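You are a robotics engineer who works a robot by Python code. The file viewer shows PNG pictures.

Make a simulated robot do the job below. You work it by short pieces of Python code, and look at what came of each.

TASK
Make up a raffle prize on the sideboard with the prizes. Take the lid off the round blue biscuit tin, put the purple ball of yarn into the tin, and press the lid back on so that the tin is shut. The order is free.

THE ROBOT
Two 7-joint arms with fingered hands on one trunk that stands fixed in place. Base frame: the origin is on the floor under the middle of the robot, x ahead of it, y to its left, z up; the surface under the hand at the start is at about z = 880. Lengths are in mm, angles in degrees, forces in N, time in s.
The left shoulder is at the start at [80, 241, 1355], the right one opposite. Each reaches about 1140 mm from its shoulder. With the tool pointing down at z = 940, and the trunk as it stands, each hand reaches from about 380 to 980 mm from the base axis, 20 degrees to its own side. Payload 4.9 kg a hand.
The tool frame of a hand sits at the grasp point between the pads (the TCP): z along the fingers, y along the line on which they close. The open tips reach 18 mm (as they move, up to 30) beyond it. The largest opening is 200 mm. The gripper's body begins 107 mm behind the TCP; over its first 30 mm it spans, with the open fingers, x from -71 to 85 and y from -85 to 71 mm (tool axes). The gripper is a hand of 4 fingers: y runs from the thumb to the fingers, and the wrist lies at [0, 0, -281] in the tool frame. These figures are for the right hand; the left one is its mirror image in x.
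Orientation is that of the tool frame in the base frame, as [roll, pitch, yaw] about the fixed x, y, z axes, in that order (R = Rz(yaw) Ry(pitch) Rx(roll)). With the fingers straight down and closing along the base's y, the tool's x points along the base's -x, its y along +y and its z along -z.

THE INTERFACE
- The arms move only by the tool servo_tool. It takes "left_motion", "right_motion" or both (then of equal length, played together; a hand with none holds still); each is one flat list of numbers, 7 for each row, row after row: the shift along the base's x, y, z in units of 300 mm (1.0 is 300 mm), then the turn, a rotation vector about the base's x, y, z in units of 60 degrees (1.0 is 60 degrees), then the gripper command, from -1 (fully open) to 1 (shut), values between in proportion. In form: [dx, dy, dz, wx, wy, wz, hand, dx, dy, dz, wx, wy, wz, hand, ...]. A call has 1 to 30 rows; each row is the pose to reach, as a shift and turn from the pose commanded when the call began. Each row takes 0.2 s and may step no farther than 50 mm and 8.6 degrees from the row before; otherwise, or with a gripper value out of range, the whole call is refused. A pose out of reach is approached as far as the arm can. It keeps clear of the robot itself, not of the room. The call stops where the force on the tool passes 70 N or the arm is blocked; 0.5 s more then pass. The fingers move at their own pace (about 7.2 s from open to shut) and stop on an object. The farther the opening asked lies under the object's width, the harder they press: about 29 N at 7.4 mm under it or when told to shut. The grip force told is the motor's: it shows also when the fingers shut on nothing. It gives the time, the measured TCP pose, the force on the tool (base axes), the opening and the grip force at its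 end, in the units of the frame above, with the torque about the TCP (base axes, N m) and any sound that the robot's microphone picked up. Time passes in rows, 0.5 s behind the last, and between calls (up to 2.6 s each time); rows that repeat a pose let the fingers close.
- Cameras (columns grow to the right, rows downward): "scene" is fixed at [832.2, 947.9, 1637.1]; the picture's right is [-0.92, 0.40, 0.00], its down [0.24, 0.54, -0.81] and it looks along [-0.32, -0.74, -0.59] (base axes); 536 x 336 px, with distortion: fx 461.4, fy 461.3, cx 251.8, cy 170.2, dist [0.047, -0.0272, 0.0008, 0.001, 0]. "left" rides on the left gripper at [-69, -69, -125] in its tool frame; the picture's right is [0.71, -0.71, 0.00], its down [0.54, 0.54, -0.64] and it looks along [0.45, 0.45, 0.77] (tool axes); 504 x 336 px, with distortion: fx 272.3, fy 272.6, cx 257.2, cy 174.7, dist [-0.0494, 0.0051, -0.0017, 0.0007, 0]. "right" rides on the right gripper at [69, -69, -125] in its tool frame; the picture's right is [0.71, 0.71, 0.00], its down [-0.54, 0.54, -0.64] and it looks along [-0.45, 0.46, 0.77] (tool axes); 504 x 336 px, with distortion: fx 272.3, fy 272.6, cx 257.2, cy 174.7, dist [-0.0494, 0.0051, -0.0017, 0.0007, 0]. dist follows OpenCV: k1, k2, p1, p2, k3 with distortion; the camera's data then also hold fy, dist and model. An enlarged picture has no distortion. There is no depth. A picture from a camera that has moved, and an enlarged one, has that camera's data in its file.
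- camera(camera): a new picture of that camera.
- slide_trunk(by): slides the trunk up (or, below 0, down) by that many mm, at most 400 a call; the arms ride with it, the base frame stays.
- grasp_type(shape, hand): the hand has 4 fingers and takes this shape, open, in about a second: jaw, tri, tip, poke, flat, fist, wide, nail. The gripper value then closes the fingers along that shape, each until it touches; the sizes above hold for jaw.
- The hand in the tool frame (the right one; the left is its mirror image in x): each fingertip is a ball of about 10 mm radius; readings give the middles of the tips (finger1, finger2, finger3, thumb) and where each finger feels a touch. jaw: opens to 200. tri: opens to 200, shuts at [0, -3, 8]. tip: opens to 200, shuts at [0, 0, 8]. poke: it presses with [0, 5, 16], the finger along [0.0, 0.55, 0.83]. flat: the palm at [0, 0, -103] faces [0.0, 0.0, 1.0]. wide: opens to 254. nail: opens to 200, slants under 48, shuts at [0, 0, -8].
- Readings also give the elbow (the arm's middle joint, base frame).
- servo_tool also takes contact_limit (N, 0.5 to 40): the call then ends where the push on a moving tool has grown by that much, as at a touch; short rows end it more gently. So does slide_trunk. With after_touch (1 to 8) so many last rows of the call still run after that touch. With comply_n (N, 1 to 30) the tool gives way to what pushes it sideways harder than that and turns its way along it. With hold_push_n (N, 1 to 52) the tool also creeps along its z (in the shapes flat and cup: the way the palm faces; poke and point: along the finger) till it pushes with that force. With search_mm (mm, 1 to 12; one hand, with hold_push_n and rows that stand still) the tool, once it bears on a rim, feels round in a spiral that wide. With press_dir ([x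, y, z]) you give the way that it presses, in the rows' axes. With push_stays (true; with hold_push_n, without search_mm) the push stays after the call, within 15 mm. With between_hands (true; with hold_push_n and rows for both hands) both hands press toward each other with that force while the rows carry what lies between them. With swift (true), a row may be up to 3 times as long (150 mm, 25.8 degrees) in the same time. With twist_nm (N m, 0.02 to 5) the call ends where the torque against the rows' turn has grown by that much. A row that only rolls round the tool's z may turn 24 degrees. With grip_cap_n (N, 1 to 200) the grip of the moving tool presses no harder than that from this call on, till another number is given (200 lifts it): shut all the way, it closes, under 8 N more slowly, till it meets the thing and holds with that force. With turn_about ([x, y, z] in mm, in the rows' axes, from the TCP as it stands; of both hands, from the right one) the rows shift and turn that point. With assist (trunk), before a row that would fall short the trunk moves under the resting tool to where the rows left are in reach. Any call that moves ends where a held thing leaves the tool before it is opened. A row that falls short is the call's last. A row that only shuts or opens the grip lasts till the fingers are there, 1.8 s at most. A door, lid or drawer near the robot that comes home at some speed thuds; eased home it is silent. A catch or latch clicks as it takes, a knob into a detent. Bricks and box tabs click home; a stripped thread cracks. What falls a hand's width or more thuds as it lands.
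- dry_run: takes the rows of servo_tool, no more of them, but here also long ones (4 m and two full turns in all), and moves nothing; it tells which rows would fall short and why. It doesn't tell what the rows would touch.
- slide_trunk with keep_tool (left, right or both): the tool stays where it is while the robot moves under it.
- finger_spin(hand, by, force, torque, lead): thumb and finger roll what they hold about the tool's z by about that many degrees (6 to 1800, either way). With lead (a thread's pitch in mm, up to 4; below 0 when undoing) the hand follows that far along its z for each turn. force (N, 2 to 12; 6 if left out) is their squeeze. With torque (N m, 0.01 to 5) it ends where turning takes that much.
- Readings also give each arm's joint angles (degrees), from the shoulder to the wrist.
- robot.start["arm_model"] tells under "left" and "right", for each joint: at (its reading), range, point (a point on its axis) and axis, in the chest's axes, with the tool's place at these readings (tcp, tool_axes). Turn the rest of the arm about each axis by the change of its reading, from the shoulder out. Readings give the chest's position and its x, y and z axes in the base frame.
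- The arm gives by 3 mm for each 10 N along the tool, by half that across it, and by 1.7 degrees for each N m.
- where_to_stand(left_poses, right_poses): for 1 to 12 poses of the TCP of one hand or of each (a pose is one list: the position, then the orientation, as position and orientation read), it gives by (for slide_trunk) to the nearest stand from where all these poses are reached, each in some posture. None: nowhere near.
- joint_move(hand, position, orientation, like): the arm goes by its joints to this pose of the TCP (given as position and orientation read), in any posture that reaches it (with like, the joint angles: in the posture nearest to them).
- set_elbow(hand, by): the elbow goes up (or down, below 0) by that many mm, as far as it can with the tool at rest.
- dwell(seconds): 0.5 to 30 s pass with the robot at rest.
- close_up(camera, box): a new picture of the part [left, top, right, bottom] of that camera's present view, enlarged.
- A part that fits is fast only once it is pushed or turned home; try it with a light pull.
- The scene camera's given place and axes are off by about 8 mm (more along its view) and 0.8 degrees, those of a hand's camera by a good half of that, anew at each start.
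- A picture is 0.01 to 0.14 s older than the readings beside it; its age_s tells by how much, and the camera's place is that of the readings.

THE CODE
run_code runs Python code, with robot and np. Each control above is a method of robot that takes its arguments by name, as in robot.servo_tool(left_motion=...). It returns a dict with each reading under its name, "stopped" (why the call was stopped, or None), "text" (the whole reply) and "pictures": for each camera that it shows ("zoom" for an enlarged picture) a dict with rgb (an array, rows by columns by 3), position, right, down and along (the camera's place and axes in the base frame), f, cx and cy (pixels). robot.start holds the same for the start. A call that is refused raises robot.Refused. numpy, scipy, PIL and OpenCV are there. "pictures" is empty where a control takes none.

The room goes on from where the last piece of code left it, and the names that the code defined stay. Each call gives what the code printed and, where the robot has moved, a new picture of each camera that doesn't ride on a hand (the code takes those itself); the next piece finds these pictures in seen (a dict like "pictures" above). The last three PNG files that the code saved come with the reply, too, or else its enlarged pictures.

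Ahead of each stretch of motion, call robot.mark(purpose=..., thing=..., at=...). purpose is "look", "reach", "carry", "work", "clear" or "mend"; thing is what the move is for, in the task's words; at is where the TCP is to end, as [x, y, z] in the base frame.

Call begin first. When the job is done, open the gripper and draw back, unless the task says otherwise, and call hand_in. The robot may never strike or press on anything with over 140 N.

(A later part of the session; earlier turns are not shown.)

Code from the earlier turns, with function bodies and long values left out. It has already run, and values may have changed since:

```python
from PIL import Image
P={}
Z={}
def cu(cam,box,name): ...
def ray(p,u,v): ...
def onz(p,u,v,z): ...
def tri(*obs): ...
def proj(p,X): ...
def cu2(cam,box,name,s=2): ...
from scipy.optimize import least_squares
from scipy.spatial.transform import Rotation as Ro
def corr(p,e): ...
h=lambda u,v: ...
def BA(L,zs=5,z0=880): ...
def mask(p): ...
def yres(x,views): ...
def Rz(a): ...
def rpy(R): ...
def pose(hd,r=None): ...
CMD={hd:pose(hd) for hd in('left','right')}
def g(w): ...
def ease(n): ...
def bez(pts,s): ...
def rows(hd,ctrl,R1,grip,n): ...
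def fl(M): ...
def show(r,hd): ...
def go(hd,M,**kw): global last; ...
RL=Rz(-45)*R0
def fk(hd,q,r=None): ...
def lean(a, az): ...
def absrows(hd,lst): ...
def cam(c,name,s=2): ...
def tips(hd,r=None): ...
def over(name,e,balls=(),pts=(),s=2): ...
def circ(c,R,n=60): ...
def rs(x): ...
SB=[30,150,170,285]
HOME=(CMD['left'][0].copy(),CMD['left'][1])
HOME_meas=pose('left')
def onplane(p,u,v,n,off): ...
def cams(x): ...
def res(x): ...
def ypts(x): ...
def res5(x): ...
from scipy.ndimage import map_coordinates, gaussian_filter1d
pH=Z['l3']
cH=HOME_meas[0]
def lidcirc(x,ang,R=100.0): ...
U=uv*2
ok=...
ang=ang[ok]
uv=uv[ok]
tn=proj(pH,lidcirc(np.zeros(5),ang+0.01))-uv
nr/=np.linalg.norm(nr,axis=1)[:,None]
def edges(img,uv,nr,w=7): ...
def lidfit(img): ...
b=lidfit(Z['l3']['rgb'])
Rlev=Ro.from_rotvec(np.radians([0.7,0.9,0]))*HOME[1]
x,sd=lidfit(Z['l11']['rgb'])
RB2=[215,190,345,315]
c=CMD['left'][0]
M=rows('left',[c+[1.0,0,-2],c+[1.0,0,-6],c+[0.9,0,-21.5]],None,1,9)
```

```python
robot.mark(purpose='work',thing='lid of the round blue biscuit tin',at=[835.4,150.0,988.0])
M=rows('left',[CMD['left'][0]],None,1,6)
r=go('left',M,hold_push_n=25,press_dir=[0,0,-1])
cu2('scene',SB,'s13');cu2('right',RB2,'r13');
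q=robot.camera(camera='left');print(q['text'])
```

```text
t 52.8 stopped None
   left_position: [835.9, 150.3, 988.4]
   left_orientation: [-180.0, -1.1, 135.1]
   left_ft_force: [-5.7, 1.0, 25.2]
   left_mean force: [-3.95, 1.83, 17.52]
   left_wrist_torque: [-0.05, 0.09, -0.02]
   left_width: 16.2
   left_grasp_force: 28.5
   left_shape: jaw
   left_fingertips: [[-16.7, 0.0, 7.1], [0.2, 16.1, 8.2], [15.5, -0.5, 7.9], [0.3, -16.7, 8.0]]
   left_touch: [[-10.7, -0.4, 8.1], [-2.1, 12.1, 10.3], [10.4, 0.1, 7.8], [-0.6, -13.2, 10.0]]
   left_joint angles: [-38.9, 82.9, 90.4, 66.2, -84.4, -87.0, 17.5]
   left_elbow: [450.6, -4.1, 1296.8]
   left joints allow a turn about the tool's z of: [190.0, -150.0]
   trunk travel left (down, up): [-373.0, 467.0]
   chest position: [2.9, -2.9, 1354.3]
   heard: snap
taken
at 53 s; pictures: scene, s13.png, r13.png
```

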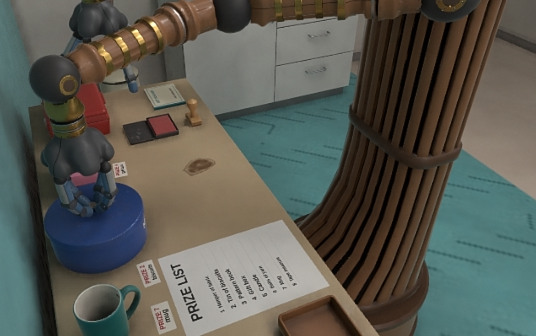

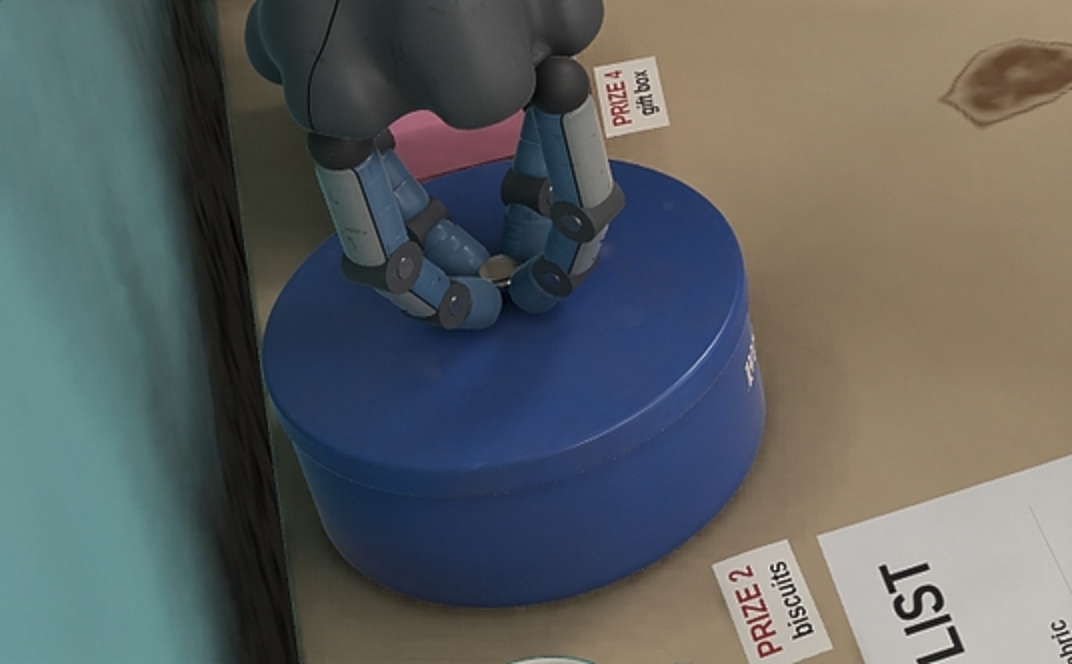

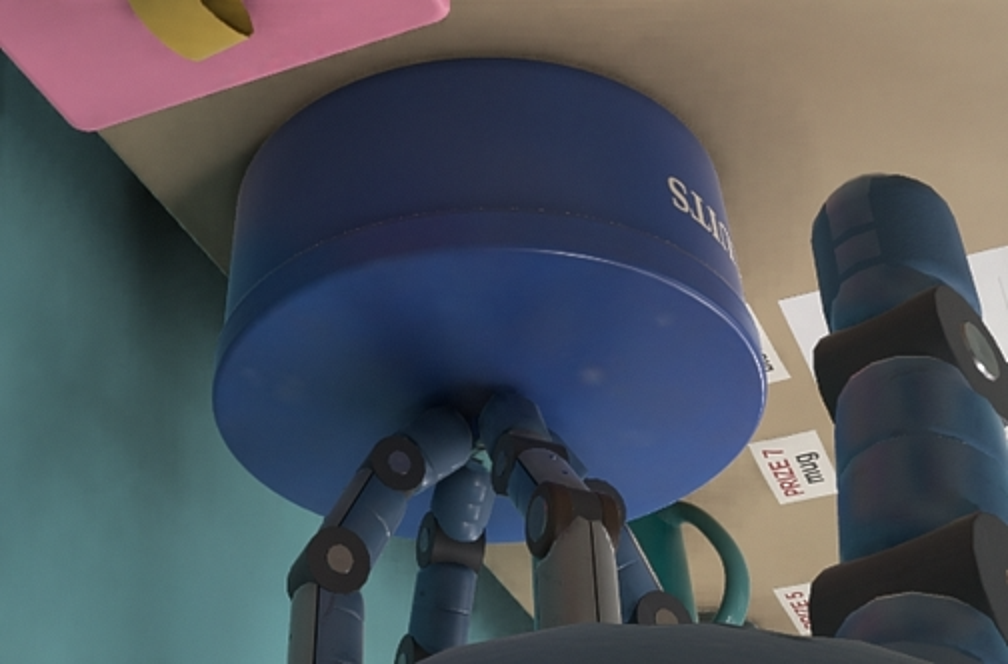

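```python
robot.mark(purpose='clear',thing='lid of the round blue biscuit tin',at=[720,260,1160])
r=go('left',rows('left',[CMD['left'][0]],None,g(46),1))
if r['left_width']>38:
    c=CMD['left'][0]
    r=go('left',rows('left',[c+[0,0,140],[720,260,1160]],RL,-1,14))
cu2('scene',SB,'s14');cu2('right',RB2,'r14')
pn=robot.camera(camera='scene')['pictures']['scene']
z2=robot.close_up(camera='scene',box=[30,170,170,285])['pictures']['zoom']
Image.fromarray(np.vstack([np.hstack([P['scene']['rgb'],pn['rgb']]),np.hstack([Z['s_tin']['rgb'],z2['rgb']])])).save('cmp.png')
```

```text
t 55.3 stopped None
   left_position: [836.2, 150.5, 988.7]
   left_orientation: [-179.8, -1.3, 135.1]
   left_ft_force: [0.4, -0.5, 0.9]
   left_mean force: [0.24, 0.45, -0.29]
   left_wrist_torque: [0.02, 0.01, -0.02]
   left_width: 46.4
   left_grasp_force: 0.1
   left_shape: jaw
   left_fingertips: [[-31.8, 0.5, 7.5], [0.1, 33.0, 7.9], [33.4, -0.2, 8.3], [0.1, -32.9, 9.5]]
   left_joint angles: [-39.3, 82.9, 90.1, 67.1, -84.4, -87.4, 17.2]
   left_elbow: [449.5, -9.9, 1299.5]
   left joints allow a turn about the tool's z of: [190.0, -150.0]
   trunk travel left (down, up): [-372.0, 468.0]
   chest position: [7.3, -2.6, 1354.4]
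t 58.3 stopped None
   left_position: [721.1, 259.0, 1147.3]
   left_orientation: [-179.9, 0.0, 134.8]
   left_ft_force: [-0.4, -0.2, -0.8]
   left_wrist_torque: [0.01, -0.01, 0.0]
   left_width: 200.3
   left_grasp_force: 0.0
   left_shape: jaw
   left_fingertips: [[-109.1, 0.1, 8.2], [-0.3, 110.4, 8.2], [109.8, -0.1, 8.0], [0.1, -110.0, 8.7]]
   left_joint angles: [-43.6, 92.7, 82.6, 95.6, -93.2, -97.1, -7.5]
   left_elbow: [430.6, -36.6, 1377.3]
   left joints allow a turn about the tool's z of: [160.0, -170.0]
   trunk travel left (down, up): [-372.0, 468.0]
   chest position: [6.7, -1.8, 1353.1]
at 58 s; pictures: scene, s14.png, r14.png, cmp.png
```

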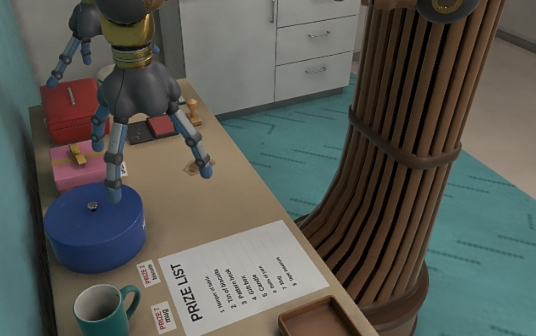

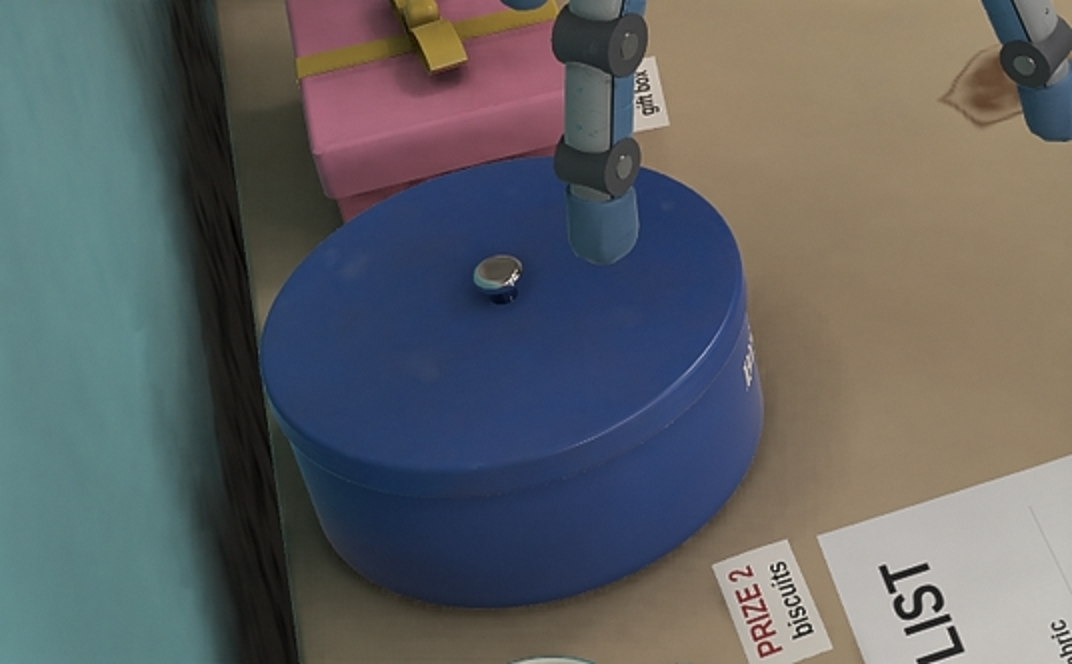

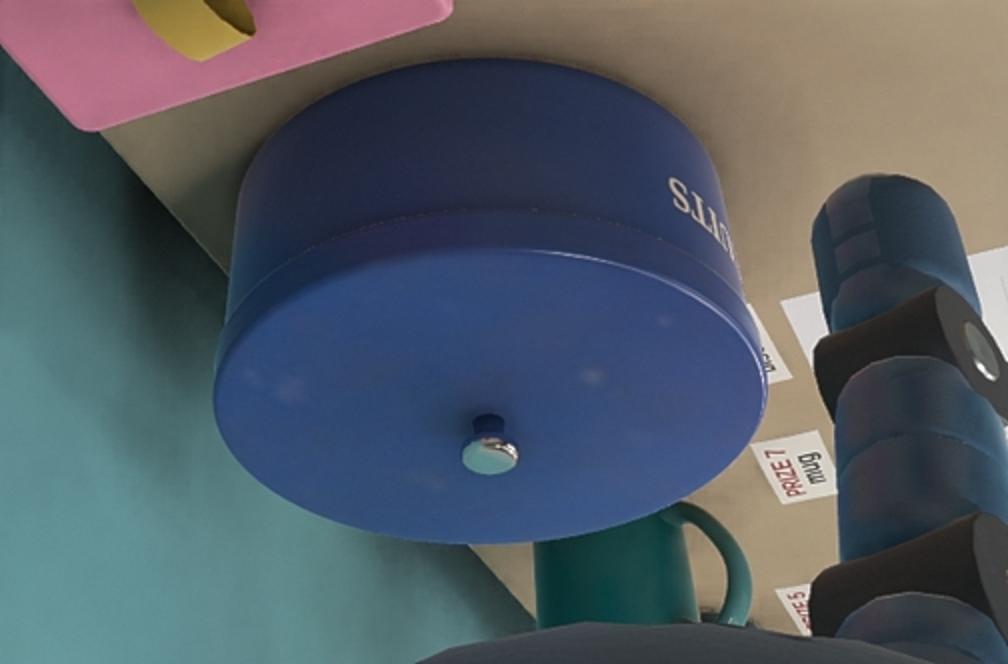

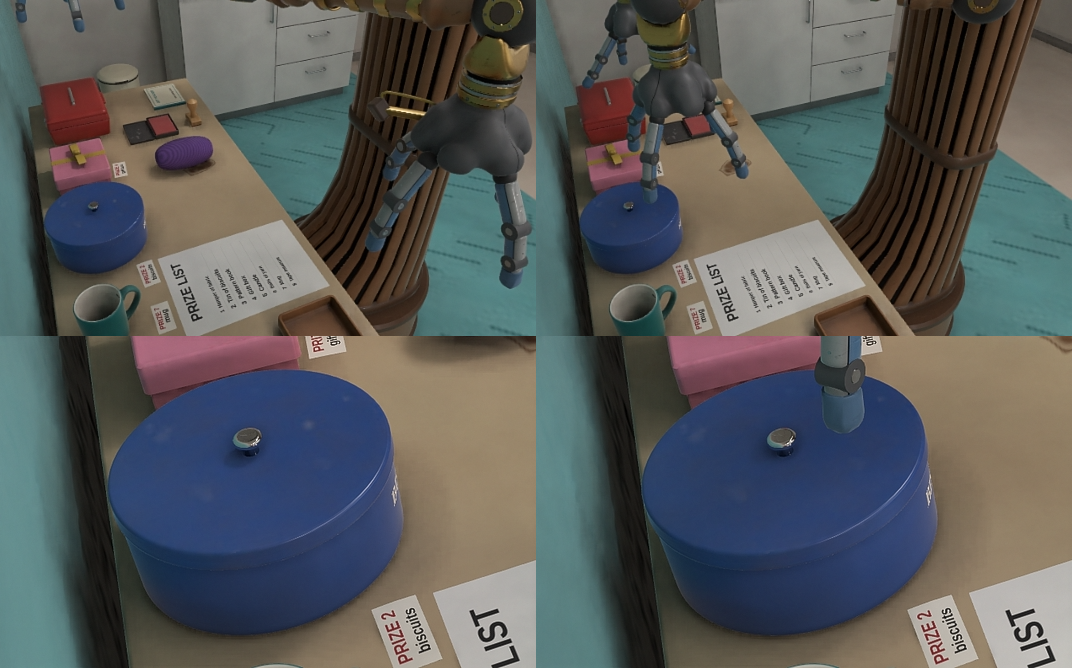

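Request:
hand_in()

```text
Handed in.
```

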